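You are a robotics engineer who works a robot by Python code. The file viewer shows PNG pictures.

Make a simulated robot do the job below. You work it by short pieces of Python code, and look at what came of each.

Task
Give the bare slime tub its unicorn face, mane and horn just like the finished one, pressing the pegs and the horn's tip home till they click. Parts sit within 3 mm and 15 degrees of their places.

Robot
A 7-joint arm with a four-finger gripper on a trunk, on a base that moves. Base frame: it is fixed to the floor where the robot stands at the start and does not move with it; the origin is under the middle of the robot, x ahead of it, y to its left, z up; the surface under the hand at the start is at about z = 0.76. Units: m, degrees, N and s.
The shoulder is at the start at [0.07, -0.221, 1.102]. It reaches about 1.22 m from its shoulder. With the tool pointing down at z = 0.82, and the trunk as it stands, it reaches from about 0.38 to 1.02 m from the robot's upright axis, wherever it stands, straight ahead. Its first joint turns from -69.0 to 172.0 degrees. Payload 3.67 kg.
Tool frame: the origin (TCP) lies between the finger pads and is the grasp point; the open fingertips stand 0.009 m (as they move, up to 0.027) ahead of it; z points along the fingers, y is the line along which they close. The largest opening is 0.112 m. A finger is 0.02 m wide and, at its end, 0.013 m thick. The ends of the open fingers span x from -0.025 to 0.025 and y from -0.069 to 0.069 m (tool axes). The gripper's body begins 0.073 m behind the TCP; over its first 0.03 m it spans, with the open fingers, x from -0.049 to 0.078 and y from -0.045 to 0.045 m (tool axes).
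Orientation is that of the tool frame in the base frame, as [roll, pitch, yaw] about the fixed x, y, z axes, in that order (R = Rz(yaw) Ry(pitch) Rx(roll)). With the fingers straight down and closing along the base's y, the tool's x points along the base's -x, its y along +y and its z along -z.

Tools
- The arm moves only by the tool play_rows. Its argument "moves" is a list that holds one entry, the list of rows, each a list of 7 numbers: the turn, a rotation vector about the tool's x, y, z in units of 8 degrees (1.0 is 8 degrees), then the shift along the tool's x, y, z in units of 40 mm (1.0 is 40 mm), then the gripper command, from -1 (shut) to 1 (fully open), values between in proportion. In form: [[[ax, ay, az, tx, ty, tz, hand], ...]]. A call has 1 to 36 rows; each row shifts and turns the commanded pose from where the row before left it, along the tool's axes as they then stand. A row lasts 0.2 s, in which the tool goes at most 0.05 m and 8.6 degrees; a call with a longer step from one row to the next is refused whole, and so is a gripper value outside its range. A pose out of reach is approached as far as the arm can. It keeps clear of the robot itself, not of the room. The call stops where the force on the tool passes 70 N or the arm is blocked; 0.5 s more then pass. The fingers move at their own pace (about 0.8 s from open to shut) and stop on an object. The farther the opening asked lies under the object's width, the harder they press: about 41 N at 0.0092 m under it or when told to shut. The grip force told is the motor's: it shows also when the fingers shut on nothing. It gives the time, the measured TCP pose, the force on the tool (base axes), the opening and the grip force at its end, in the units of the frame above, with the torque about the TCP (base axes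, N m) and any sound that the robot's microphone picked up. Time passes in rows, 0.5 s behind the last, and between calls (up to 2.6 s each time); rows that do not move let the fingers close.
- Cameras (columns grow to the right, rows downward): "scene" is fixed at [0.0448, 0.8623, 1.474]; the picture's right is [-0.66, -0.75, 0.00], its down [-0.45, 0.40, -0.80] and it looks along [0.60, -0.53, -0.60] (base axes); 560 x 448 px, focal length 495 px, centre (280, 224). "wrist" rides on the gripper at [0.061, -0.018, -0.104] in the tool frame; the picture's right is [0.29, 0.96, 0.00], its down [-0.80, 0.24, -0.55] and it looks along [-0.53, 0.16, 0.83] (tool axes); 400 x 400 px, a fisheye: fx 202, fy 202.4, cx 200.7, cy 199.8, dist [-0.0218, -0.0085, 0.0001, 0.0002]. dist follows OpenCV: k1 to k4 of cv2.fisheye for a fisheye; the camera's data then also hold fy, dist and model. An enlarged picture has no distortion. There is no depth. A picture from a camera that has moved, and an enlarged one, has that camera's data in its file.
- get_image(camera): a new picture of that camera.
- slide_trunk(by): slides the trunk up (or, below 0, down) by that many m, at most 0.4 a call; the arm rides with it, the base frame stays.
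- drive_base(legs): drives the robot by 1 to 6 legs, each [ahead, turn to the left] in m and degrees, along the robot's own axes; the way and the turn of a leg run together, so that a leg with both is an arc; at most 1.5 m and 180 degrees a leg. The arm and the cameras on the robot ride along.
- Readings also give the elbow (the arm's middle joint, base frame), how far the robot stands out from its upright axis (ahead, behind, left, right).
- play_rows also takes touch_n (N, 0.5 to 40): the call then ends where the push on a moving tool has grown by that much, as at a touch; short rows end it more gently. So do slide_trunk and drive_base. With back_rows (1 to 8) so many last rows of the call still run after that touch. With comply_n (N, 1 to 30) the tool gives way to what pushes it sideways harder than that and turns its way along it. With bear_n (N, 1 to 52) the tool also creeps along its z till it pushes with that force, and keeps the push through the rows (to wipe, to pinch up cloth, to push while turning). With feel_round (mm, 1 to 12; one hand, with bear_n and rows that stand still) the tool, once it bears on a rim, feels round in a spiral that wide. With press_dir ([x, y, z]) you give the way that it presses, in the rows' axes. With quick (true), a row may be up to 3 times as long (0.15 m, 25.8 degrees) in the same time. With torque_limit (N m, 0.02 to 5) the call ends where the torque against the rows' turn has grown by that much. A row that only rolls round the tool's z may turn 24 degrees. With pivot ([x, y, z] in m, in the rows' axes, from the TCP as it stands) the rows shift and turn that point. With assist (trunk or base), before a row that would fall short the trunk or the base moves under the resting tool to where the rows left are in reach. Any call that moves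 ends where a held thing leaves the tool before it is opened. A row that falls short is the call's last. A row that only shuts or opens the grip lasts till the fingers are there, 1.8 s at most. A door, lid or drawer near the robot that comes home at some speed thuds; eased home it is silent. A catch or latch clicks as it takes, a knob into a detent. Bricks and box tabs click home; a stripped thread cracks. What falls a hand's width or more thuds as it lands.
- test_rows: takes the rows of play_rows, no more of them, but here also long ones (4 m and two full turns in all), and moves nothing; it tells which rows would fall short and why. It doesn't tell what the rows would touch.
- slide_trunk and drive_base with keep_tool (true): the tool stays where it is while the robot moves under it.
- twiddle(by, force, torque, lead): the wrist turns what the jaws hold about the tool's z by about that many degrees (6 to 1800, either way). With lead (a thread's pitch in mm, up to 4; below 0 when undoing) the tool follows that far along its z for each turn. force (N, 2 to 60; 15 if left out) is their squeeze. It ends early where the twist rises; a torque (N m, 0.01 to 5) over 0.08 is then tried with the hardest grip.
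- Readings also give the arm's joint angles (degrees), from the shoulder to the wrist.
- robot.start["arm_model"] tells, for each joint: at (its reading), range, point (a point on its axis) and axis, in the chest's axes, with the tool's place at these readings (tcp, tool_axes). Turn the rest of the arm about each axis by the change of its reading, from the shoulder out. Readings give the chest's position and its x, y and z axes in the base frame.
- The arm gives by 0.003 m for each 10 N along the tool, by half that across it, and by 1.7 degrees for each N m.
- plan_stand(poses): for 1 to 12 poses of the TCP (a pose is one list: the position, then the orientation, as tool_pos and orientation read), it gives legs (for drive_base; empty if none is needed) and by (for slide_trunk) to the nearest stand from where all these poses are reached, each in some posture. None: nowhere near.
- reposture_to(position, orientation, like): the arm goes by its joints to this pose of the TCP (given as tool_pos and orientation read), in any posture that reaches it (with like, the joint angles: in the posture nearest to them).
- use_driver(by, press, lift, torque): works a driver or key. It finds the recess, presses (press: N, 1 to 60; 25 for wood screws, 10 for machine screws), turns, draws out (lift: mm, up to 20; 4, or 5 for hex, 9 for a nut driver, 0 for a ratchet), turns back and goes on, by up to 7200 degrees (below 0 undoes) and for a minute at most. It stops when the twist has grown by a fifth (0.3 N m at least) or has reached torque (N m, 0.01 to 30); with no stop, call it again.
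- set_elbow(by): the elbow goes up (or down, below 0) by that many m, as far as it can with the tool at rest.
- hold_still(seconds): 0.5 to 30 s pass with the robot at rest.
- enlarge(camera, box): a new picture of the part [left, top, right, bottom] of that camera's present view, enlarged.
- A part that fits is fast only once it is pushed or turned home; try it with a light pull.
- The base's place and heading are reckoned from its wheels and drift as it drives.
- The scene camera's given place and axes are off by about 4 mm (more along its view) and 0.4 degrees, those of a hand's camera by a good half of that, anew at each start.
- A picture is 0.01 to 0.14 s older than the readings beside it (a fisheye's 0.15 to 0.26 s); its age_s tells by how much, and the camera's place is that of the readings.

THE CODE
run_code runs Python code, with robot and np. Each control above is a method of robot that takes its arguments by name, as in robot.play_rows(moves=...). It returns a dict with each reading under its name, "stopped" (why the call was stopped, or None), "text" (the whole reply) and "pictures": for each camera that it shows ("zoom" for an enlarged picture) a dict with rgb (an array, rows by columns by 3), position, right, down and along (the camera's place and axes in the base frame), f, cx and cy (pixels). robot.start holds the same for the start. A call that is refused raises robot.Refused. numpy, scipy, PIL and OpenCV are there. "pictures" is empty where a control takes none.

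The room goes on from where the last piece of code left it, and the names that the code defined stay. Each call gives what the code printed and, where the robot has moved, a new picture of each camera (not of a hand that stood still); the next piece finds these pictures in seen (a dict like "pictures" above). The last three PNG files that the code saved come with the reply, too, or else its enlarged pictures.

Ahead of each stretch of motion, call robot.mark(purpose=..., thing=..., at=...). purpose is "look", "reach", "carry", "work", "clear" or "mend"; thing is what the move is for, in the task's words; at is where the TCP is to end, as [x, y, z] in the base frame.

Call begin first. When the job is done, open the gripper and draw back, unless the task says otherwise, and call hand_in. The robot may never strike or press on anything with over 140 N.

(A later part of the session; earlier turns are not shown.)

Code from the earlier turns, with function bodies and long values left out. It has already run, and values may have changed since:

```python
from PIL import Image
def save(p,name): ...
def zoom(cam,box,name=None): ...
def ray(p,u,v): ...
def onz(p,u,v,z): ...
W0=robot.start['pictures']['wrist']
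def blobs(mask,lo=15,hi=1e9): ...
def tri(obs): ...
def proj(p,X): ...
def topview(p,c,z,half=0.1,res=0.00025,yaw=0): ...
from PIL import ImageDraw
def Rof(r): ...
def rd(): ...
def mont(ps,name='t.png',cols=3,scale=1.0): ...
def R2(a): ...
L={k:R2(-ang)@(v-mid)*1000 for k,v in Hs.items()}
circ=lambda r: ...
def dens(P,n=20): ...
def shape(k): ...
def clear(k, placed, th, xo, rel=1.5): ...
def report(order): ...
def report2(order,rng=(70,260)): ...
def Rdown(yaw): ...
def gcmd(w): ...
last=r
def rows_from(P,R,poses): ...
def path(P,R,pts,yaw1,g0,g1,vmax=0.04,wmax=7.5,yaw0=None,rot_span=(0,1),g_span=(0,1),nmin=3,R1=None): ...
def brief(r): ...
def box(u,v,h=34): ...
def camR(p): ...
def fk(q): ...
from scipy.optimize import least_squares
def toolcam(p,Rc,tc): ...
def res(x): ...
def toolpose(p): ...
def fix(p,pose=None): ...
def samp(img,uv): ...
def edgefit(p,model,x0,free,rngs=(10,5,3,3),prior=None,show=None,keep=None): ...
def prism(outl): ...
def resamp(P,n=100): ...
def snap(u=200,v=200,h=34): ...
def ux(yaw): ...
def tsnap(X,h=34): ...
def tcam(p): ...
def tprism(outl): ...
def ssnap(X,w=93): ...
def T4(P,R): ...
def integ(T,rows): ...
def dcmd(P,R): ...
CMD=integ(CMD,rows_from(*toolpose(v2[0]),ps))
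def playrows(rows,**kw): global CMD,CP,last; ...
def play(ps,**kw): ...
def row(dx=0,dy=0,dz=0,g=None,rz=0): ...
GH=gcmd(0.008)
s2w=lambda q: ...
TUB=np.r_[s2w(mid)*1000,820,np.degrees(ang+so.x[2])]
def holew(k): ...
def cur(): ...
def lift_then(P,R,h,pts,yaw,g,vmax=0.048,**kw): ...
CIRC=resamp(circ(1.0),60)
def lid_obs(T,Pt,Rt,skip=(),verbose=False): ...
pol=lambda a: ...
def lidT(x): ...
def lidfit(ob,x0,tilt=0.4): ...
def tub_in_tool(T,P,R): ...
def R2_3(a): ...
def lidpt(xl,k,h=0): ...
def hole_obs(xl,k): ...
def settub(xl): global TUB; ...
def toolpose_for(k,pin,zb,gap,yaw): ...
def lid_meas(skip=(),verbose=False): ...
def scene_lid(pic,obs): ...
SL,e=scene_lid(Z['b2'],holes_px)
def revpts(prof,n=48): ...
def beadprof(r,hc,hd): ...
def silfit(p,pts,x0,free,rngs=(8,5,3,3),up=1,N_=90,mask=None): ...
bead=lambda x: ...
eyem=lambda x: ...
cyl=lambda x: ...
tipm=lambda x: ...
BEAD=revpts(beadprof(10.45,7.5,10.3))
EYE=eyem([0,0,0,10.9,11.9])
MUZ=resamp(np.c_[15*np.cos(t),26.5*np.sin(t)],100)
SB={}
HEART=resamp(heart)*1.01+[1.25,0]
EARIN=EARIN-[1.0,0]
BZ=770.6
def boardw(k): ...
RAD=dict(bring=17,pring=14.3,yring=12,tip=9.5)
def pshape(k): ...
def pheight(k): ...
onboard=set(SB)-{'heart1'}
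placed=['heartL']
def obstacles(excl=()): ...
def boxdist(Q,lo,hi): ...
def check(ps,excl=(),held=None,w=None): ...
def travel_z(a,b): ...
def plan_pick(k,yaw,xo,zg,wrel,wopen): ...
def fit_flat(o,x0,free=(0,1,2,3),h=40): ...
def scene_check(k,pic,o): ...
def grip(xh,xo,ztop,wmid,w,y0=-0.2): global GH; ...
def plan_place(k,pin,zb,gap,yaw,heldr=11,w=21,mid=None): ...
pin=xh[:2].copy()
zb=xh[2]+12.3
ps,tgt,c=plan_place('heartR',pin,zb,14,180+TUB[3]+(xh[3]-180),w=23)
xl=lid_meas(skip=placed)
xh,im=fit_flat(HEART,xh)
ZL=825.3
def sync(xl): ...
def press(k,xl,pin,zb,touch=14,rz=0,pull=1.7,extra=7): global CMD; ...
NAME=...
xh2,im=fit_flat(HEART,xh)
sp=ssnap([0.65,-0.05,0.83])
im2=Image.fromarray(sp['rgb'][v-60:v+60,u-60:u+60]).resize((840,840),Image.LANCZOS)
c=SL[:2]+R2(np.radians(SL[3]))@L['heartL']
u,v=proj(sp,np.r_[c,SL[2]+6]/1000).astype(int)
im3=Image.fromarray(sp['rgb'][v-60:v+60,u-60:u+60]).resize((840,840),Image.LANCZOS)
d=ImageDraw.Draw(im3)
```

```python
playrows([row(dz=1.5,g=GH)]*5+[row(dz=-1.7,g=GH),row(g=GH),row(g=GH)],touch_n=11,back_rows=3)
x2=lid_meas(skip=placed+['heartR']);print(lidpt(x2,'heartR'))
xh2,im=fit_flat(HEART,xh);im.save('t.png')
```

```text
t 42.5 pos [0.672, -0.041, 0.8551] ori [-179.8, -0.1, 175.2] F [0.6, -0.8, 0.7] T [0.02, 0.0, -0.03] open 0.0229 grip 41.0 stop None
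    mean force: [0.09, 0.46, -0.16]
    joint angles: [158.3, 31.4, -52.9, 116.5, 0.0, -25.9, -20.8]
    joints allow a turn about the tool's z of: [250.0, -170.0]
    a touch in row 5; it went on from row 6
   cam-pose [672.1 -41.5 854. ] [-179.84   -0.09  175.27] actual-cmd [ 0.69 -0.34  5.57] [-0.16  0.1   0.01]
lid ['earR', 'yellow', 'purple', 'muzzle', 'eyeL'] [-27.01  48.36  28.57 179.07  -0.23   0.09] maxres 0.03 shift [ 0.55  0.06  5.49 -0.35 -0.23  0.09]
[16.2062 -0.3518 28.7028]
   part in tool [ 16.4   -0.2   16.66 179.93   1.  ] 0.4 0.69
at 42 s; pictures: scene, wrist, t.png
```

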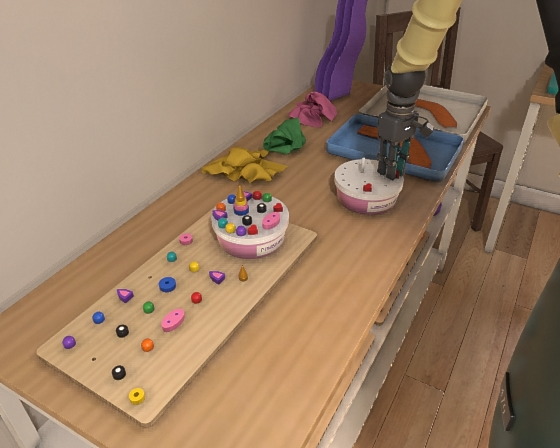

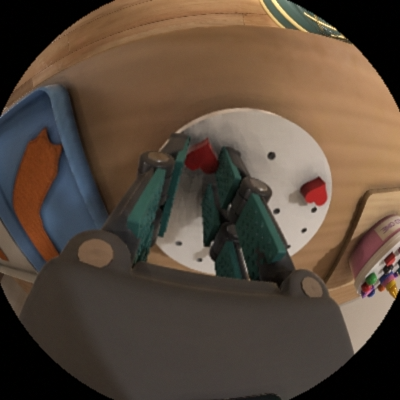

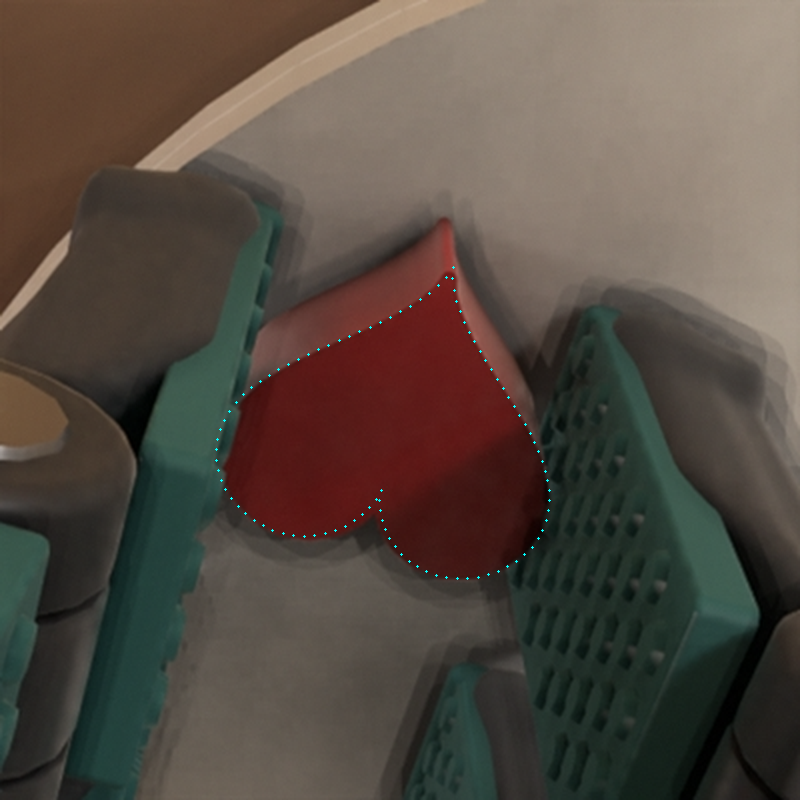

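```python
CMD[2,3]=(ZL+x2[2])/1000
playrows([row(dz=-1.5,g=GH),row(g=GH),row(g=GH)])
x2=lid_meas(skip=placed+['heartR']);print(lidpt(x2,'heartR'))
save(ssnap([0.65,-0.05,0.83]),'t.png')
```

```text
t 43.1 pos [0.6715, -0.0414, 0.8559] ori [-179.8, -0.1, 175.2] F [-0.1, -0.1, 0.2] T [0.0, 0.0, 0.0] open 0.0229 grip 40.6 stop None
    mean force: [-0.2, 0.18, -0.04]
    joint angles: [158.4, 31.2, -53.0, 116.6, 0.0, -26.0, -20.8]
    joints allow a turn about the tool's z of: [250.0, -170.0]
   cam-pose [671.7 -42.3 855.2] [-179.77   -0.09  175.14] actual-cmd [ 0.3  -1.19 -0.14] [-0.22  0.11 -0.11]
lid ['blue', 'earR', 'yellow', 'purple', 'muzzle', 'eyeL'] [-26.95  48.54  30.86 179.06  -0.27   0.11] maxres 0.03 shift [ 0.61  0.24  0.79 -0.36 -0.27  0.11]
[16.2514 -0.1812 31.0096]
at 43 s; pictures: scene, wrist, t.png
```

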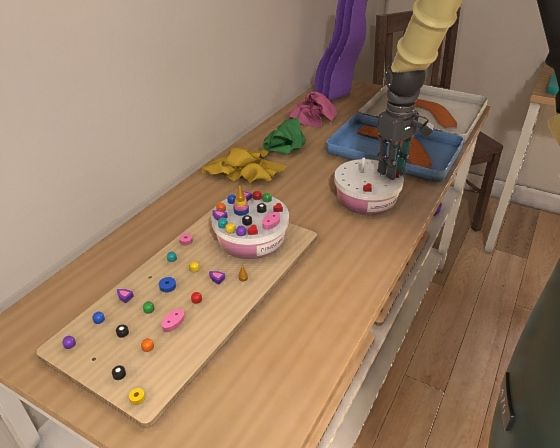

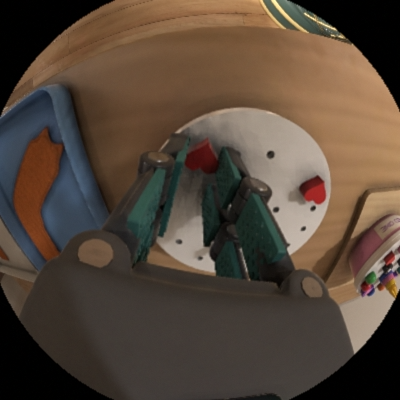

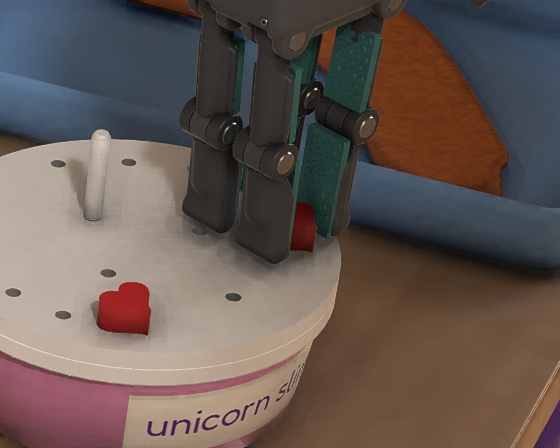

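```python
xl7=np.array([-26.69,48.46,28.09,179.28,-0.33,0.09])
def scene_lid_refit(pic,skip):
    g=pic['rgb'].astype(float).mean(2);obs={}
    for k in L:
        if k=='post' or k in skip: continue
        c=SL[:2]+R2(np.radians(SL[3]))@L[k];uv=proj(pic,np.r_[c,SL[2]]/1000)
        if not(12<uv[0]<548 and 12<uv[1]<436): continue
        x,e,fr,im=edgefit(pic,prism(CIRC),[*c,SL[2],0,3.27],[0,1],rngs=(4,3,2))
        if fr>0.85: obs[k]=proj(pic,x[:3]/1000)
    x,e=scene_lid(pic,obs);print(list(obs),x,e);return x
SL2=scene_lid_refit(sp,['heartL','heartR'])
Tst=T4(SL2[:3]/1000,R2_3(SL2[3]))@np.linalg.inv(lidT(xl7))
c=SL2[:2]+R2(np.radians(SL2[3]))@L['heartR'];u,v=proj(sp,np.r_[c,SL2[2]+6]/1000).astype(int)
im2=Image.fromarray(sp['rgb'][v-60:v+60,u-70:u+50]).resize((1080,1080),Image.LANCZOS);d=ImageDraw.Draw(im2)
f2=lambda X:[tuple(q) for q in (proj(sp,X)-[u-70,v-60]+.5)*9]
for zz,cc in ((26.3,'yellow'),(28.3,'red')):
    for sg in (-1,1):
        X=np.array([[5,sg*13.9,zz],[25,sg*13.9,zz],[25,sg*24,zz]])/1000@Tst[:3,:3].T+Tst[:3,3]
        d.line(f2(X),fill=cc)
for zz,cc in ((SL2[2],'cyan'),(SL2[2]+12,'cyan')):
    for q in f2(prism(HEART)([*c,zz,SL2[3],1])[0]): d.ellipse([q[0]-1.5,q[1]-1.5,q[0]+1.5,q[1]+1.5],fill=cc)
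im2.save('t.png')
```

```text
['blue', 'earR', 'yellow', 'purple', 'muzzle', 'eyeL', 'eyeR'] [691.5395  -3.3675 823.7628  -4.1034] 0.6530466024078123
at 43 s; pictures: t.png
```

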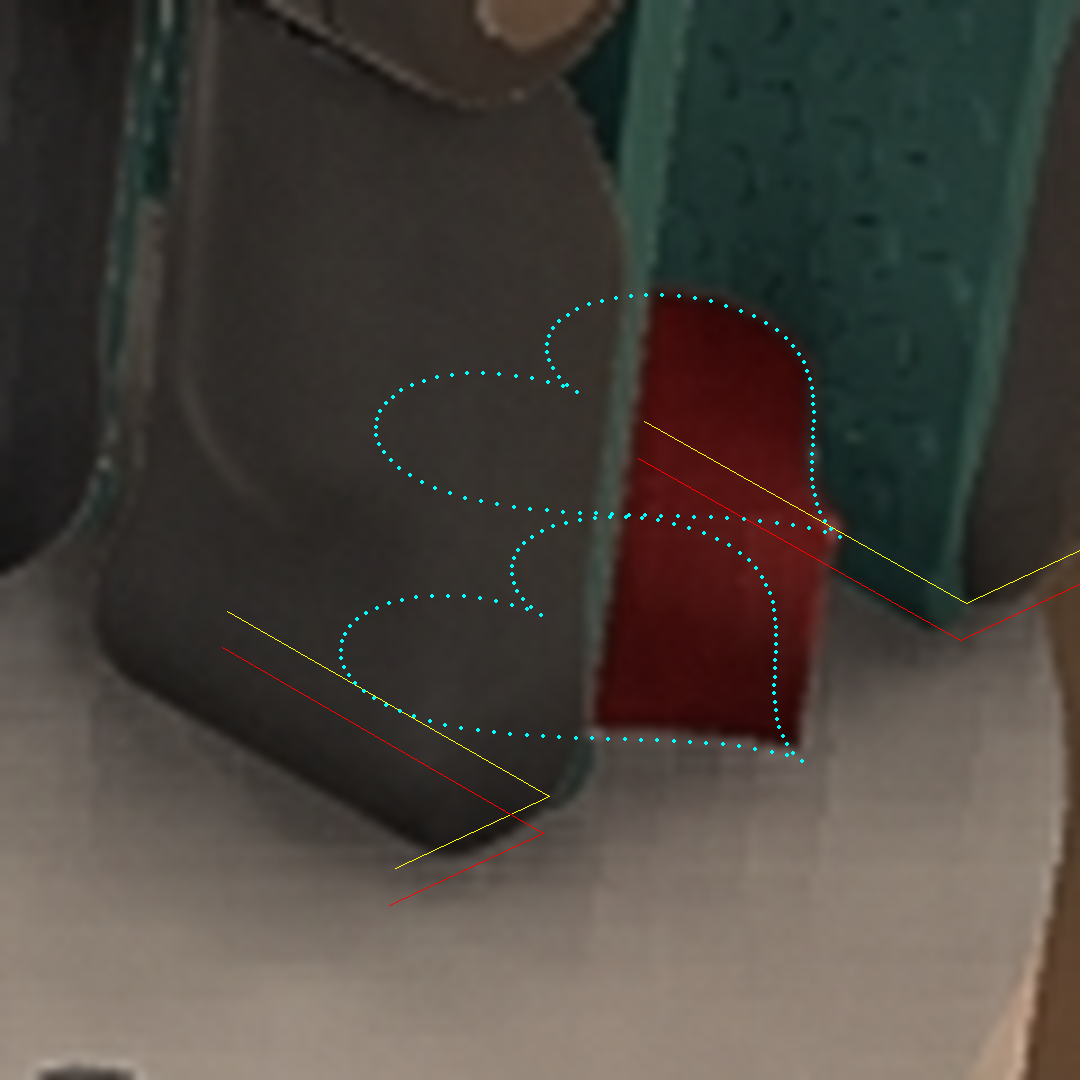

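```python
P,R=cur()
robot.mark(purpose='mend',thing='second heart cheek peg',at=[float(P[0]),float(P[1]),float(P[2]+0.011)])
playrows([row(g=gcmd(0.028)),row(g=GH),row(dz=-4,g=GH),row(dz=-7,g=GH)])
xl=lid_meas(skip=placed+['heartR']);print('hole in tool',lidpt(xl,'heartR'))
xh,im=fit_flat(HEART,[16.3,-0.2,19,180,1])
sp=ssnap([0.65,-0.05,0.83]);mont([im,Image.fromarray(sp['rgb']).resize((1000,800),Image.LANCZOS)])
```

```text
t 45.0 pos [0.6711, -0.0416, 0.8666] ori [-179.9, -0.2, 175.2] F [1.0, 0.1, 0.2] T [-0.01, 0.0, 0.0] open 0.0229 grip 40.6 stop None
    joint angles: [159.2, 30.4, -53.4, 116.5, 0.0, -27.2, -20.8]
    joints allow a turn about the tool's z of: [250.0, -170.0]
   cam-pose [671.7 -42.7 867.2] [-179.82   -0.08  175.23] actual-cmd [ 0.31 -1.62  0.78] [-0.17  0.1  -0.03]
lid ['blue', 'earR', 'yellow', 'purple', 'muzzle', 'eyeL'] [-27.44  48.44  40.94 179.04  -0.26  -0.02] maxres 0.02 shift [ 0.12  0.14 -0.13 -0.38 -0.26 -0.02]
hole in tool [15.7479 -0.2976 41.1755]
   part in tool [ 17.04  -0.26  18.11 180.35   1.  ] 0.47 0.65
at 45 s; pictures: scene, wrist, t.png
```

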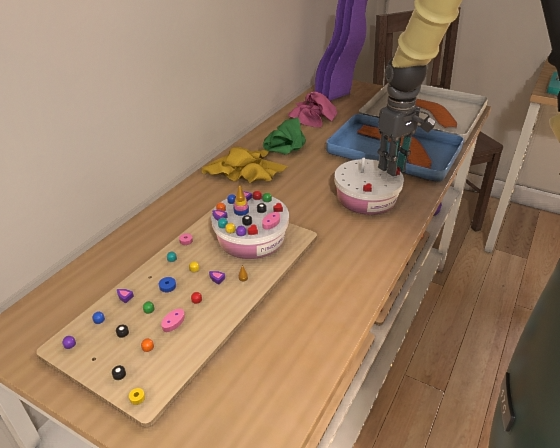

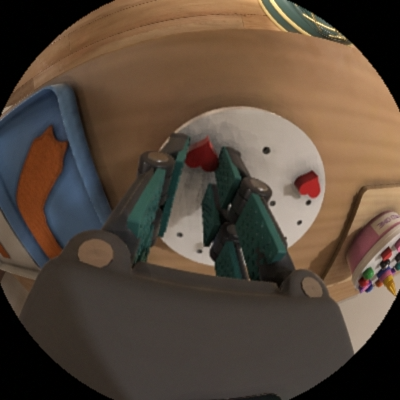

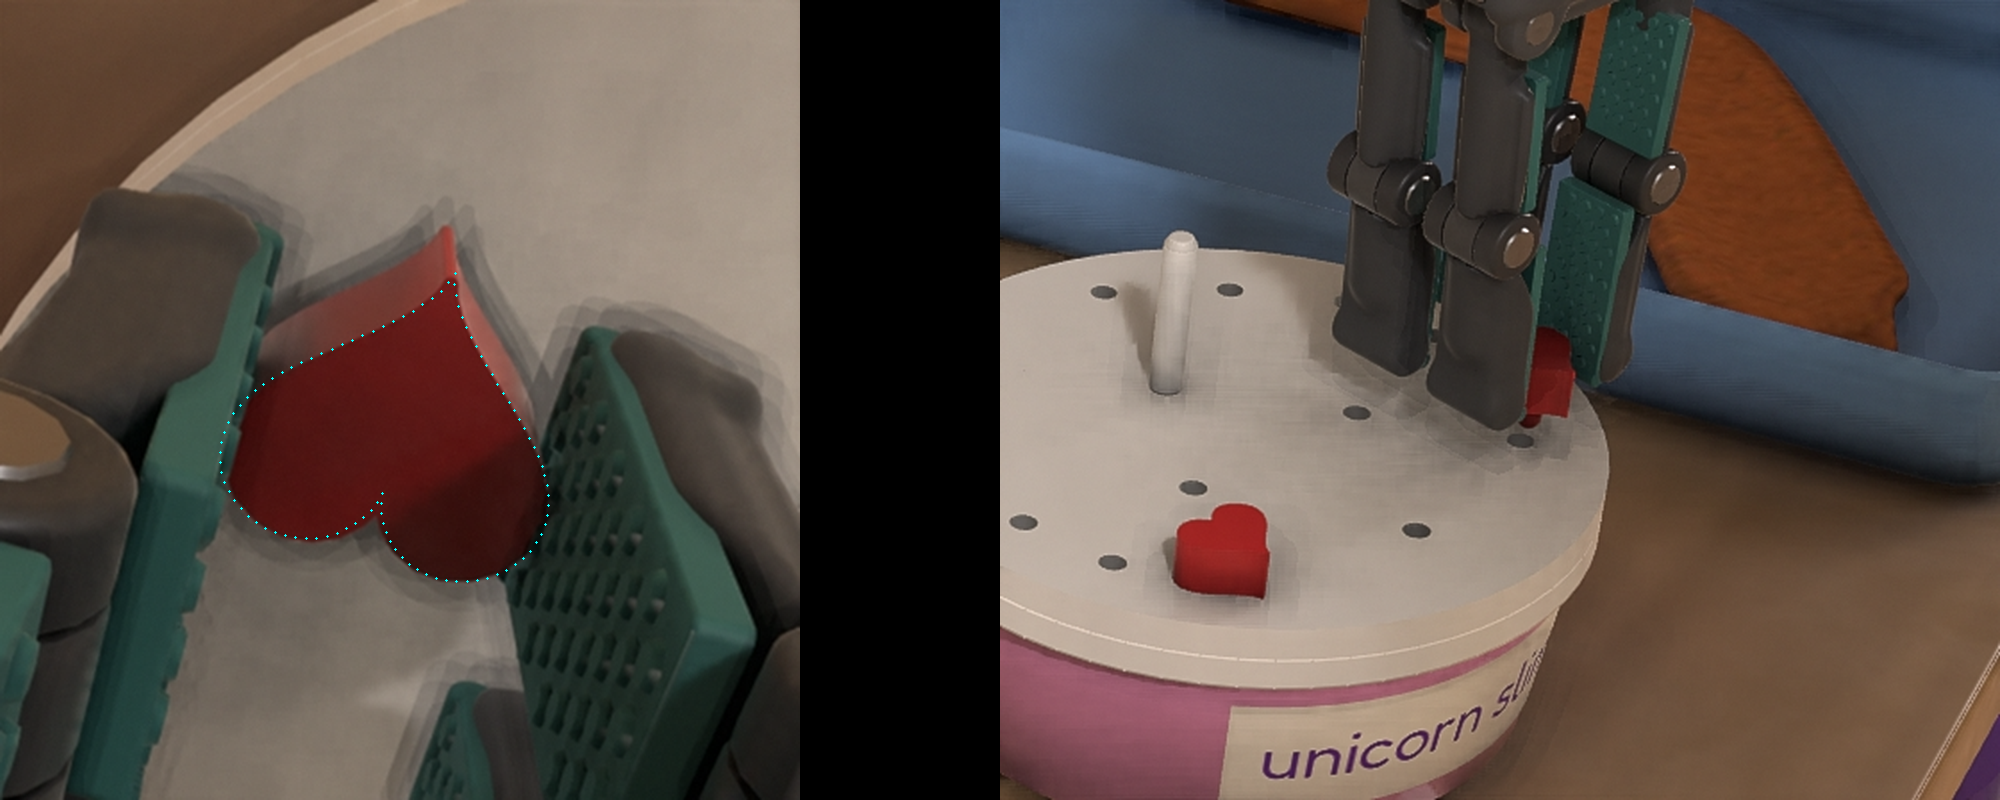

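```python
x2=press('heartR',xl,np.array([16.6,-0.15]),31.0,touch=16,pull=3.0,extra=11)
xh2,im=fit_flat(HEART,xh)
save(ssnap([0.65,-0.05,0.83]),'t.png')
```

```text
press: shift -0.85 -0.15 to home 10.2
t 48.2 pos [0.6732, -0.0422, 0.8581] ori [179.9, 0.1, 175.3] F [-1.0, 0.4, -0.1] T [-0.04, -0.03, 0.01] open 0.0229 grip 41.0 stop None
    mean force: [-0.06, -0.24, -2.18]
    joint angles: [158.8, 31.3, -53.1, 116.4, 0.0, -26.3, -21.0]
    joints allow a turn about the tool's z of: [250.0, -170.0]
    a touch in row 9; it went on from row 10
   cam-pose [672.7 -42.3 858.2] [179.96   0.08 175.34] actual-cmd [ 0.46 -1.   10.13] [ 0.04 -0.08  0.09]
lid ['blue', 'earR', 'yellow', 'purple', 'muzzle', 'eyeL'] [-26.07  48.45  30.66 179.04  -0.16   0.15] maxres 0.04 shift [ 0.51 -0.13 -0.1   0.01 -0.16  0.15]
   hole in tool [17.12 -0.28 30.69] went 10.48
   part in tool [ 17.14  -0.32  17.85 180.08   1.  ] 0.34 0.74
at 48 s; pictures: scene, wrist, t.png
```

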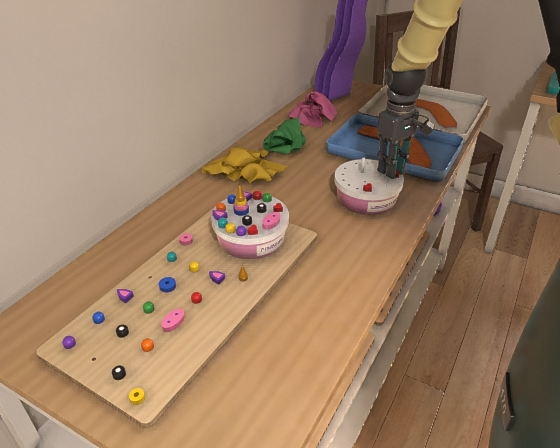

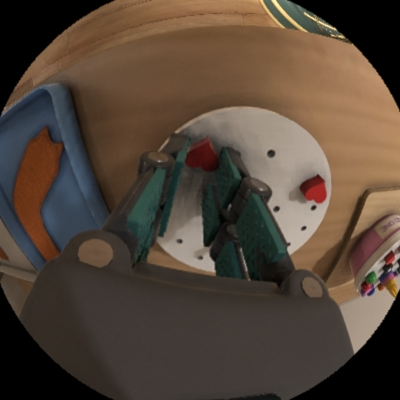

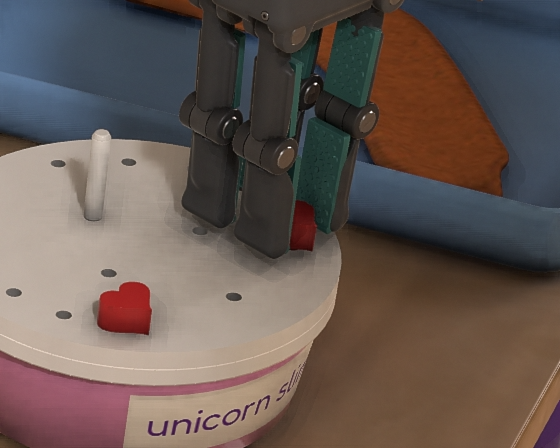

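```python
print(last['text']);print({k:v for k,v in last.items() if k not in('text','pictures')}.keys())
playrows([row(dz=-1.5,g=GH),row(g=GH),row(g=GH)])
x2=lid_meas(skip=placed+['heartR']);print(lidpt(x2,'heartR'))
xh2,im=fit_flat(HEART,xh)
sp=ssnap([0.65,-0.05,0.83]);scene_lid_refit(sp,['heartL','heartR']);save(sp,'t.png')
```

```text
time: 48.2
tool_pos: [0.6732, -0.0422, 0.8581]
orientation: [179.9, 0.1, 175.3]
ft_force: [-1.0, 0.4, -0.1]
mean force: [-0.06, -0.24, -2.18]
torque: [-0.04, -0.03, 0.01]
opening: 0.0229
grip_force: 41.0
joint angles: [158.8, 31.3, -53.1, 116.4, 0.0, -26.3, -21.0]
elbow: [0.4511, 0.0618, 1.4903]
joints allow a turn about the tool's z of: [250.0, -170.0]
a touch in row 9; it went on from row 10
trunk travel left (down, up): [-0.55, 0.29]
robot x, y, heading: [-0.0399, 0.3633, 33.4]
stands out: [0.438, 0.28, 0.3, 0.797]
chest position: [-0.0388, 0.3598, 1.101]
chest axes: [[0.8341, 0.5517, 0.0001], [-0.5517, 0.8341, 0.0004], [0.0001, -0.0004, 1.0]]
dict_keys(['stopped', 'time', 'tool_pos', 'orientation', 'ft_force', 'mean force', 'torque', 'opening', 'grip_force', 'joint angles', 'elbow', "joints allow a turn about the tool's z of", 'a touch in row 9; it went on from row 10', 'trunk travel left (down, up)', 'robot x, y, heading', 'stands out', 'chest position', 'chest axes'])
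t 49.0 pos [0.672, -0.0412, 0.8588] ori [180.0, -0.1, 175.3] F [-0.3, -1.6, -0.2] T [-0.01, 0.01, -0.02] open 0.0229 grip 40.9 stop None
    mean force: [-1.39, -0.25, -0.4]
    joint angles: [158.8, 31.2, -53.1, 116.3, 0.0, -26.6, -20.9]
    joints allow a turn about the tool's z of: [250.0, -170.0]
   cam-pose [672.4 -42.4 857.5] [179.99  -0.03 175.33] actual-cmd [ 0.17 -1.06 -0.8 ] [0.01 0.03 0.07]
lid ['blue', 'earR', 'yellow', 'purple', 'muzzle', 'eyeL'] [-25.62  48.2   33.79 179.06  -0.04  -0.07] maxres 0.05 shift [ 0.97 -0.39  0.83  0.02 -0.04 -0.07]
[17.589  -0.5188 33.8734]
   part in tool [ 17.1   -0.3   17.97 180.19   1.  ] 0.33 0.68
['blue', 'earR', 'yellow', 'purple', 'muzzle', 'eyeL', 'eyeR'] [692.4429  -4.4317 823.2656  -3.7938] 0.6383956848555385
at 49 s; pictures: scene, wrist, t.png
```

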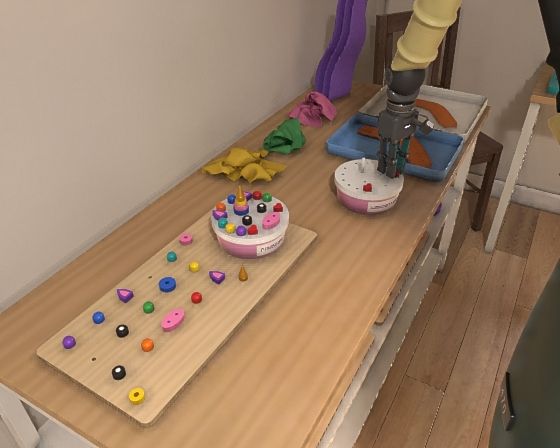

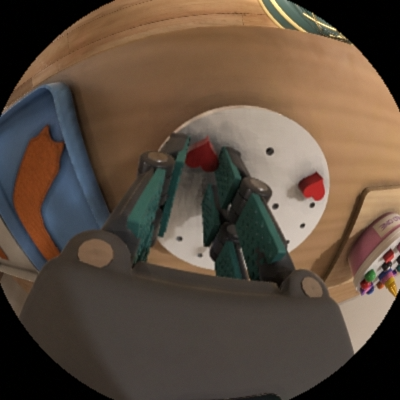

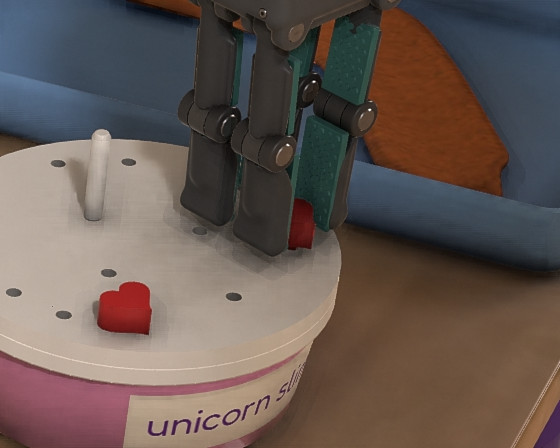

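```python
P,R=cur()
robot.mark(purpose='mend',thing='second heart cheek peg',at=[float(P[0]),float(P[1]),float(P[2]+0.009)])
playrows([row(dz=-4,g=GH),row(dz=-5,g=GH)])
xl=lid_meas(skip=placed+['heartR']);print('hole in tool',lidpt(xl,'heartR'))
def press(k,xl,pin,zb,touch=16,rz=0,extra=12):
    sync(xl);h=lidpt(xl,k);d=h[2]-zb;dx,dy=h[:2]-pin
    print('   press: shift',round(dx,2),round(dy,2),'to home',round(d,1))
    P,R=cur();robot.mark(purpose='work',thing=NAME[k],at=[float(P[0]),float(P[1]),float(P[2]-d/1000)])
    first=max(min(d-10,3),0.5);n=int(np.ceil((d-first)/3.5));m=int(np.ceil(extra/1.8))
    rows=[row(dx,dy,first,GH,rz)]+[row(dz=(d-first)/n,g=GH)]*n+[row(dz=extra/m,g=GH)]*m
    playrows(rows,touch_n=touch)
    CMD[2,3]=P[2]-d/1000
    x2=lid_meas(skip=placed+[k]);h2=lidpt(x2,k);print('   hole in tool',h2.round(2),'went',round(h[2]-h2[2],2))
    CMD[2,3]=(ZL+x2[2]-0.5)/1000
    return x2
x2=press('heartR',xl,np.array([17.1,-0.3]),30.7)
xh2,im=fit_flat(HEART,xh);im.save('t.png')
```

```text
t 49.9 pos [0.6728, -0.0403, 0.8676] ori [180.0, 0.0, 175.3] F [0.3, 0.4, 0.4] T [0.0, 0.02, -0.01] open 0.0229 grip 40.8 stop None
    joint angles: [159.5, 30.5, -53.5, 116.5, 0.0, -27.4, -21.0]
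    joints allow a turn about the tool's z of: [250.0, -170.0]
   cam-pose [671.7 -42.1 867.3] [179.89  -0.01 175.34] actual-cmd [-0.49 -0.76  0.05] [0.11 0.01 0.09]
lid ['blue', 'earR', 'yellow', 'purple', 'muzzle'] [-26.69  47.75  42.53 179.06   0.05   0.06] maxres 0.05 shift [-0.11 -0.83  0.57  0.02  0.05  0.06]
hole in tool [16.5104 -0.964  42.4403]
   press: shift -0.59 -0.66 to home 11.7
t 52.4 pos [0.6735, -0.0428, 0.8558] ori [-179.7, -0.3, 175.4] F [-1.5, -0.2, 3.3] T [-0.07, 0.08, 0.05] open 0.0229 grip 40.4 stop stopped in row 10: the force on the tool changed by as much as was asked; the commanded pose now lies on the row's line, as far along as the tool got
    joint angles: [158.1, 31.4, -52.9, 116.2, -0.1, -26.4, -20.8]
    joints allow a turn about the tool's z of: [250.0, -170.0]
    heard: snap
    stopped in row 10: the force on the tool changed by as much as was asked; the commanded pose now lies on the row's line, as far along as the tool got
   cam-pose [672.5 -42.4 854.2] [-179.69   -0.31  175.42] actual-cmd [-0.24 -0.37 10.08] [-0.28  0.34  0.17]
lid ['blue', 'earR', 'yellow', 'purple', 'muzzle', 'eyeL'] [-26.01  48.73  29.7  178.85  -0.3   -0.2 ] maxres 0.04 shift [ 0.09  0.32 -1.1  -0.2  -0.3  -0.2 ]
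   hole in tool [17.02 -0.13 30.11] went 12.33
   part in tool [ 17.18  -0.38  17.77 179.95   1.  ] 0.39 0.7
at 52 s; pictures: scene, wrist, t.png
```

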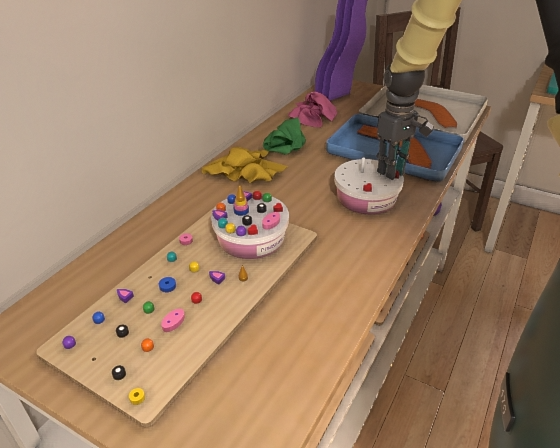

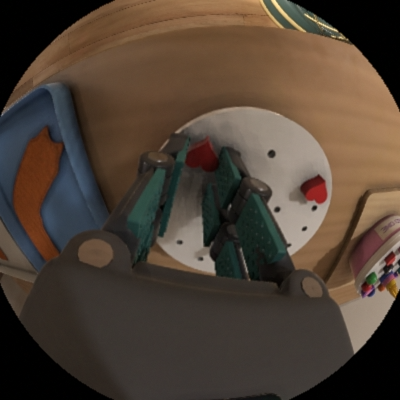

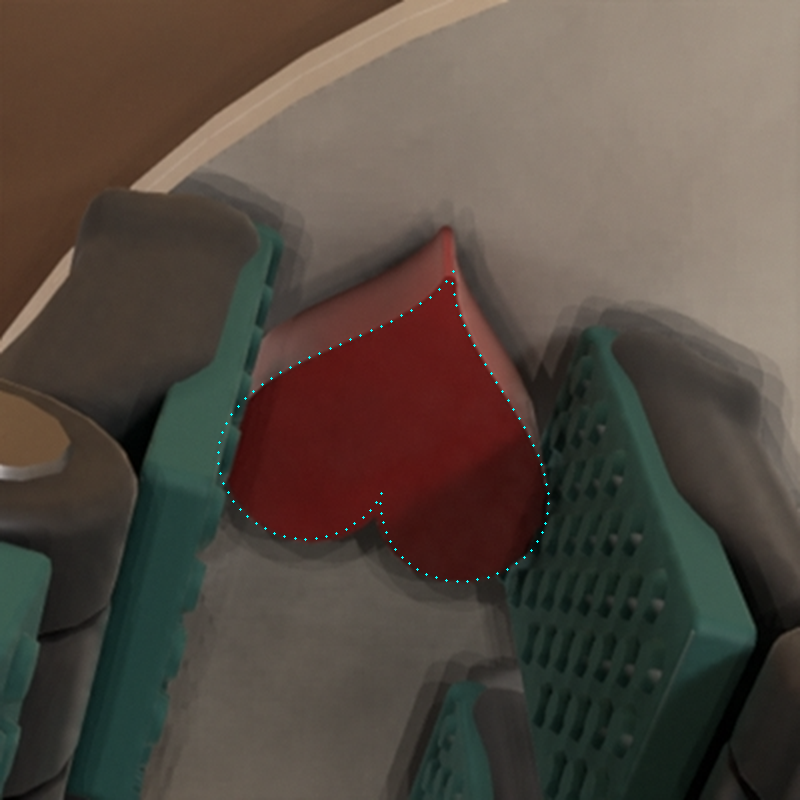

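```python
def pull(k,x2,f=1.5):
    z0=lidpt(x2,k)[2];d=(max(last['ft_force'][2],1.0)+f)/2.25
    playrows([row(dz=-d,g=GH),row(g=GH),row(g=GH)])
    x3=lid_meas(skip=placed+[k]);dz=lidpt(x3,k)[2]-z0
    print('   PULL',round(d,2),'mm: mean force',last['mean force'],'lid moved in tool',round(dz,2))
    CMD[2,3]=(ZL+x3[2]+0.2)/1000
    return last['mean force'][2],dz
pull('heartR',x2)
```

```text
t 53.0 pos [0.6732, -0.0429, 0.856] ori [-179.9, 0.1, 175.5] F [1.0, -0.3, -3.9] T [-0.19, 0.01, -0.03] open 0.0229 grip 41.2 stop None
    mean force: [1.12, -0.35, -3.16]
    joint angles: [158.5, 31.4, -53.0, 116.4, -0.1, -26.0, -21.0]
    joints allow a turn about the tool's z of: [250.0, -170.0]
   cam-pose [673.  -42.5 855.2] [-180.      0.04  175.54] actual-cmd [ 0.22 -0.45 -1.39] [-0.01 -0.04  0.28]
lid ['blue', 'earR', 'yellow', 'purple', 'muzzle', 'eyeL'] [-26.    48.72  29.77 178.85  -0.35  -0.14] maxres 0.03 shift [ 0.1   0.3  -1.56 -0.21 -0.35 -0.14]
   PULL 2.13 mm: mean force [1.12, -0.35, -3.16] lid moved in tool 0.06
at 53 s; pictures: scene, wrist, 299_zoom.png, 300_zoom.png, 301_zoom.png
```

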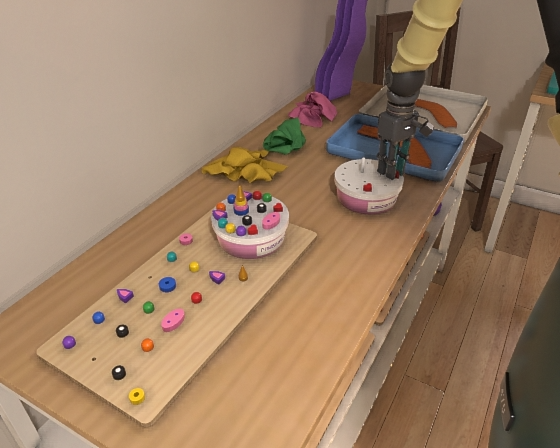

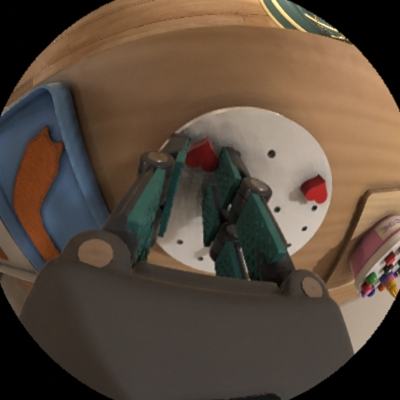

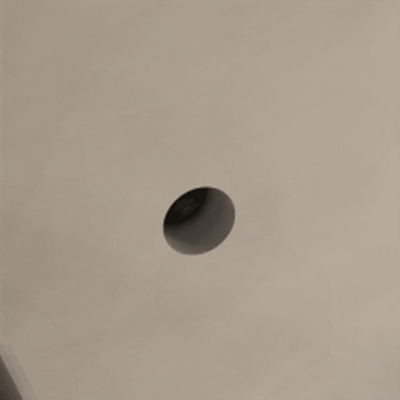

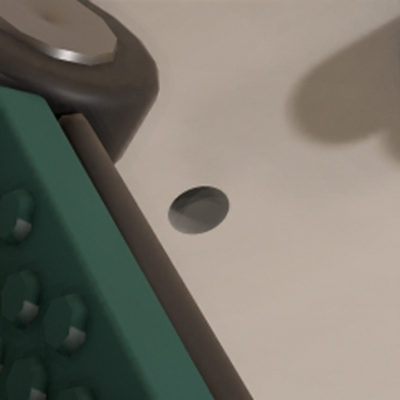

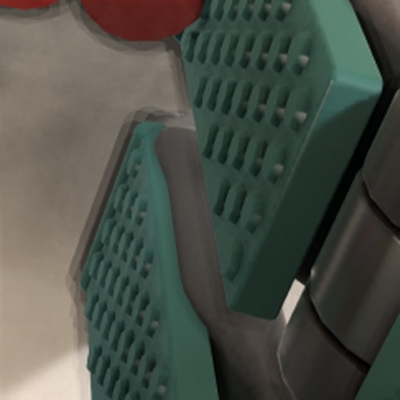

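```python
placed.append('heartR')
def chroma(p):
    q=dict(p);a=p['rgb'].astype(float)+6;q['rgb']=np.clip(a/a.sum(2,keepdims=True)*420-40,0,255).astype(np.uint8);return q
def pull(k,x2,f=2.0):
    z0=lidpt(x2,k)[2];d=(max(last['ft_force'][2],1.0)+f)/3.0
    playrows([row(dz=-d,g=GH),row(g=GH),row(g=GH)])
    x3=lid_meas(skip=placed+[k]);dz=lidpt(x3,k)[2]-z0
    print('   PULL',round(d,2),'mm: mean force',last['mean force'],'lid moved in tool',round(dz,2))
    CMD[2,3]=(ZL+x3[2]+0.2)/1000
    return last['mean force'][2],dz
def brief(r):
    print('t',r['time'],'pos',r['tool_pos'],'ori',r['orientation'],'F',r['ft_force'],'open',r['opening'],'grip',r['grip_force'],'stop',(r['stopped'] or '')[:75])
    known=('time','tool_pos','orientation','ft_force','torque','opening','grip_force','elbow','trunk travel','robot x','stands out','chest','joint','stopped in')
    for l in r['text'].split('\n'):
        if not l.startswith(known): print('   ',l)
def go_pick(k,name,yaw,xo,wrel,wopen,zg=0.8035):
    ps,tgt,c=plan_pick(k,yaw,xo,zg,wrel,wopen);assert c>0.8
    P,R=cur()
    robot.mark(purpose='clear',thing=NAME[placed[-1]],at=[float(P[0]),float(P[1]),0.93])
    playrows(rows_from(P,R,ps[:1]))
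    robot.mark(purpose='reach',thing=name,at=tgt.tolist())
    play(ps[1:])
MUZ3=np.vstack([np.c_[MUZ,np.full(len(MUZ),h)] for h in (0,12)])
GRID=dict(red=(0,0),green=(1,1),purple=(2,3),teal=(2,-1),yellow=(1,-1),orange=(0,2),blue=(2,2),eye2=(0,3),eye1=(1,2),heart1=(2,0),heart2=(1,3),ear1=(0,-1),ear2=(2,1),muzzle=(0,1))
so3=least_squares(lambda x:np.concatenate([x[:2]+x[3]*R2(np.radians(x[2]))@(np.array(g)*[62,68])-SB[k] for k,g in GRID.items()]),[665,532,17,1]);print(so3.x,abs(so3.fun).max())
BM={k:R2(-np.radians(so3.x[2]))@(v-so3.x[:2])/so3.x[3] for k,v in SB.items()}
BM.update({k:np.array(g)*[62.,68] for k,g in GRID.items()})
def part_fit(k,X,yaw,rngs=(14,8,4,3),h=36,free=(0,1),mask=None):
    """X: base centre in tool mm. returns base centre"""
    p=tcam(tsnap(X-[0,0,6],h));pc=chroma(p)
    if k not in onboard and k in GRID and mask is None and not k=='held':
        x,e,fr,im=edgefit(p,tprism(CIRC),[*X,0,3.7],[0,1],rngs=rngs);return x[:3],fr,im,p,0
    if k.startswith('ear'):
        x,e,fr,im=edgefit(pc,tprism(EARIN),[X[0],X[1],X[2]-12,yaw,1],[0,1,3],rngs=rngs);part_fit.yaw=x[3];return x[:3]+[0,0,12],fr,im,p,12
    if k=='muzzle':
        mdl=lambda x:np.c_[(MUZ3[:,:2]*[1,-1])@R2(np.radians(x[3])).T,MUZ3[:,2]]
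        x,e,fr,im=silfit(pc,mdl,[*X,yaw],[0,1,3],rngs=rngs,up=-1,mask=mask);part_fit.yaw=x[3];return x[:3],fr,im,p,6
    M=EYE if k.startswith('eye') else cyl([0,0,0,RAD[k],11]) if k.endswith('ring') else tipm([0,0,0,9.5,8.9,33]) if k=='tip' else BEAD
    x,e,fr,im=silfit(p if k.startswith('eye') else pc,lambda x:M,X,[0,1],rngs=rngs,up=-1,mask=mask);return x[:3],fr,im,p,6
def board_meas(target,show=False):
    P,R=cur();M=np.linalg.inv(T4(P,R))@T4(np.r_[boardw('red'),BZ/1000-0.001],R2_3(17.1))
    xb=np.r_[M[:3,3]*1000,np.degrees(np.arctan2(M[1,0],M[0,0])),0,0];x0=xb.copy()
    bpt=lambda xb,k,h=0:(lidT(xb)[:3,:3]@np.r_[BM[k],h]+xb[:3])
    X,fr,im,p,h=part_fit(target,bpt(xb,target),xb[3],rngs=(25,15,8,4,3),h=45);xb[:2]+=X[:2]-bpt(xb,target)[:2]
    for it in range(2):
        ob={};ims=[]
        for k in BM:
            X=bpt(xb,k);uv=proj(tcam(W0),X/1000)
            if k not in onboard and k not in GRID: continue
            if not(30<uv[0]<370 and 25<uv[1]<240) or np.hypot(uv[0]-200,uv[1]-200)>185: continue
            try: X,fr,im,p,h=part_fit(k,X,xb[3],rngs=(14,8,4,3) if it==0 else (5,3,3))
            except Exception as ex: continue
            if fr>0.72: ob[k]=(p,proj(p,(X-[0,0,h])/1000),h);ims.append(im.resize((300,300)))
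        def f(x):
            o=[]
            for k,(p,uv,h) in ob.items():
                X=bpt(x,k,h)/1000;o+=list((proj(p,X)-uv)/p['f']*np.dot(X-p['position'],p['along'])*1000/0.25)
            return np.r_[o,x[4]/0.3,x[5]/0.3,(x[2]-x0[2])/2.5]
        s=least_squares(f,xb,loss='soft_l1');xb=s.x
    print('   board',list(ob),'res',(abs(s.fun[:-3])*0.25).max().round(2),'shift',(xb-x0).round(2))
    X,fr,im,p,h=part_fit(target,bpt(xb,target),xb[3],rngs=(5,3,3));print('   target',X.round(2),round(fr,2),'map',bpt(xb,target).round(2))
    if show: mont(ims+[im.resize((300,300))],cols=5)
    else: im.save('t.png')
    return X,xb
go_pick('muzzle','muzzle peg',287.1,0,0.030,0.044)
X,xb=board_meas('muzzle',show=True);print(part_fit.yaw)
```

```text
[665.2211 533.0351  17.1169   0.9964] 0.5742976793313801
rows 26 zt 0.945 every row is in reach
   clearance {'b_green': 15.9, 'post': 24.0, 'b_orange': 37.7, 'b_red': 37.9, 'b_bring': 39.1}
t 53.8 pos [0.6732, -0.0436, 0.8563] ori [-179.8, 0.0, 175.6] F [-0.3, -0.5, -0.3] open 0.0297 grip 0.0 stop 
    mean force: [-0.11, -0.12, -1.07]
   cam-pose [673.  -43.2 854.2] [-179.83   -0.08  175.49] actual-cmd [ 0.19 -1.19 -1.1 ] [-0.16  0.09  0.23]
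t 59.3 pos [0.6569, 0.6035, 0.8045] ori [-180.0, -0.1, -72.8] F [-0.4, 0.2, -0.2] open 0.0442 grip 0.0 stop 
   cam-pose [657.2 605.1 802.6] [-179.85   -0.1   -72.88] actual-cmd [ 0.32  0.9  -0.86] [-0.06 -0.17  0.02]
   err mm [ 0.32  0.9  -0.86]
   board ['red', 'orange', 'blue', 'bring', 'ear2', 'muzzle'] res 0.13 shift [-1.2   0.07  0.66 -0.03 -0.05 -0.06]
   target [-0.84 -0.14 34.5 ] 0.98 map [-1.01 -0.07 34.5 ]
-90.25574554073022
at 59 s; pictures: scene, wrist, t.png
```

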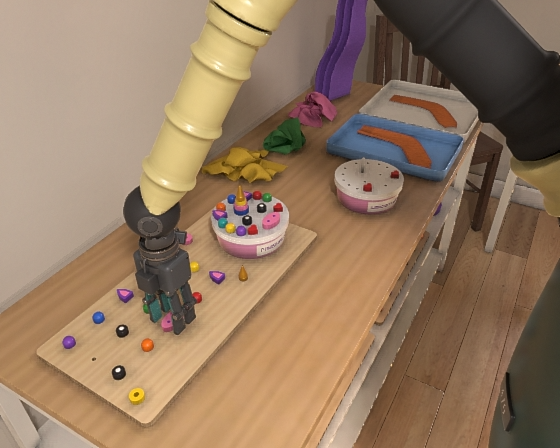

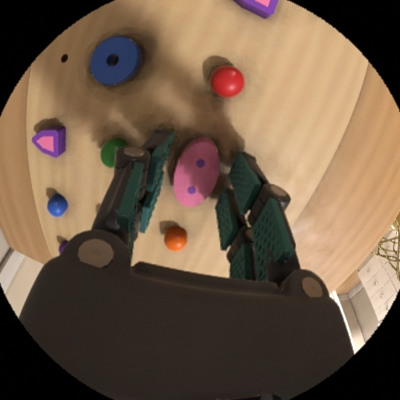

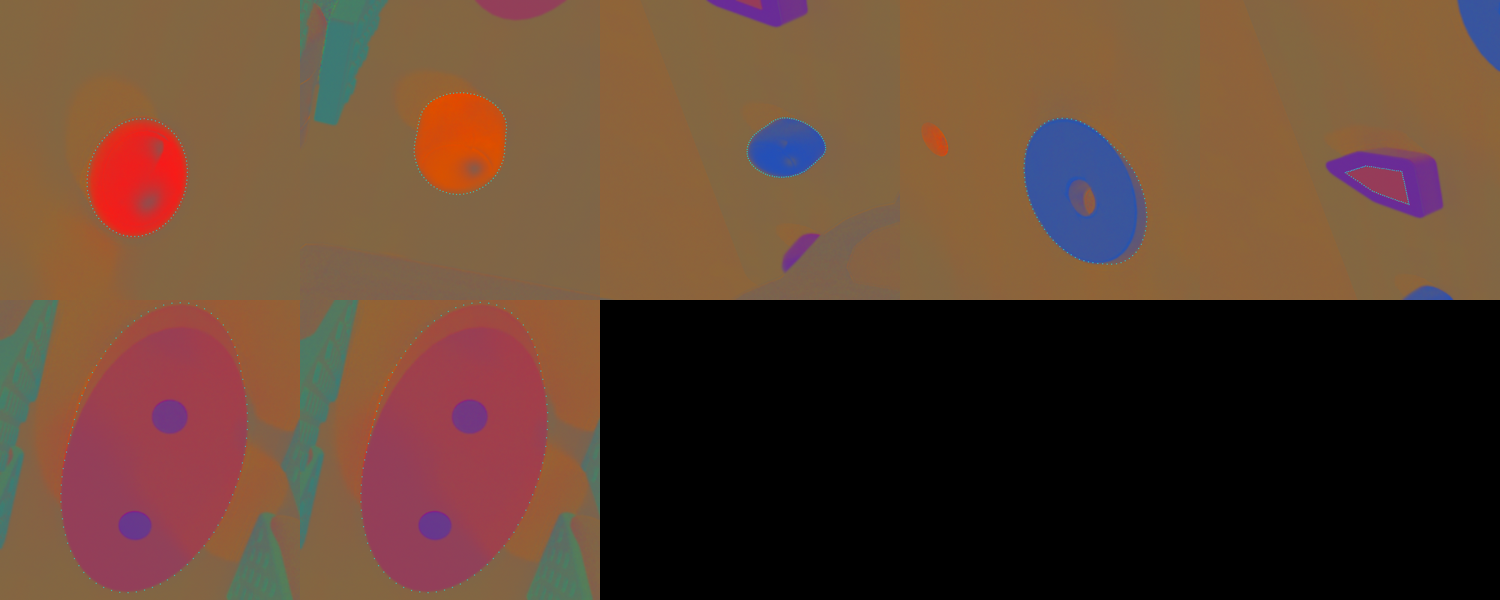

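```python
def grip(X,xo,zbt,wmid,w,y0=-0.2):
    global GH
    GH=gcmd(max(w-0.014,0))
    d=[X[0]-xo,X[1]-y0,X[2]-zbt];print('   correct',np.round(d,2))
    playrows([row(*d,gcmd(wmid)),row(g=GH)])
grip(X,0,31.0,0.039,0.0295)
X,xb=board_meas('muzzle');print(part_fit.yaw)
onboard.discard('muzzle')
def go_place(k,X,yaw,heldr,w,gap=14,cmin=0.8):
    ps,tgt,c=plan_place(k,X[:2],X[2],gap,yaw,heldr=heldr,w=w);assert c>cmin
    assert abs(last['opening']*1000-w)<3.5 and last['grip_force']>30
    robot.mark(purpose='carry',thing=NAME[k],at=tgt.tolist())
    play(ps)
    xl=lid_meas(skip=placed);print('   hole in tool',lidpt(xl,k).round(2))
    return xl
xl=go_place('muzzle',X,(TUB[3]+part_fit.yaw)%360,15,29.5)
onboard.add('muzzle');X2,fr,im,p,h=part_fit('muzzle',X,-90,rngs=(6,4,3));onboard.discard('muzzle');print('in hand',X2,part_fit.yaw,fr)
sp=ssnap([0.68,0,0.83]);mont([im,Image.fromarray(sp['rgb']).resize((1000,800),Image.LANCZOS)])
```

```text
correct [-0.84  0.06  3.5 ]
t 59.9 pos [0.6573, 0.6056, 0.8026] ori [-179.9, -0.1, -72.9] F [-0.9, 0.6, 3.2] open 0.0289 grip 40.8 stop 
   cam-pose [656.8 605.2 801.6] [-179.86   -0.03  -72.86] actual-cmd [0.17 0.23 1.61] [ 0.01 -0.15  0.04]
   board ['red', 'green', 'orange', 'blue', 'bring', 'ear2', 'muzzle'] res 0.2 shift [-0.74 -0.15  0.95 -0.02 -0.16  0.03]
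   target [ 0.42 -0.21 31.39] 0.69 map [ 0.29 -0.36 31.39]
-90.61948635063177
rows 20 zt 0.95 every row is in reach
   clearance {'t_heartL': 12.7, 't_heartR': 13.1, 'b_green': 23.0, 'b_orange': 34.1, 'b_red': 35.9}
t 64.3 pos [0.6479, 0.007, 0.873] ori [179.9, -0.2, -94.5] F [0.9, 0.7, 1.0] open 0.0289 grip 40.2 stop 
   cam-pose [646.8   6.2 870.9] [179.99  -0.4  -94.44] actual-cmd [ 0.05 -1.99  0.19] [-0.4   0.04 -0.02]
   err mm [ 0.05 -1.99  0.19]
lid ['orange', 'blue', 'earL', 'earR', 'teal', 'red', 'green', 'muzzle', 'eyeR'] [ -3.62 -56.51  49.78 -90.93  -0.15  -0.2 ] maxres 4.35 shift [-3.44 -0.3   4.4  -0.31 -0.15 -0.2 ]
   hole in tool [-2.71 -0.52 49.64]
in hand [ 0.6739 -0.332  31.3889] -91.45599847740395 0.5555555555555556
at 64 s; pictures: scene, wrist, t.png
```

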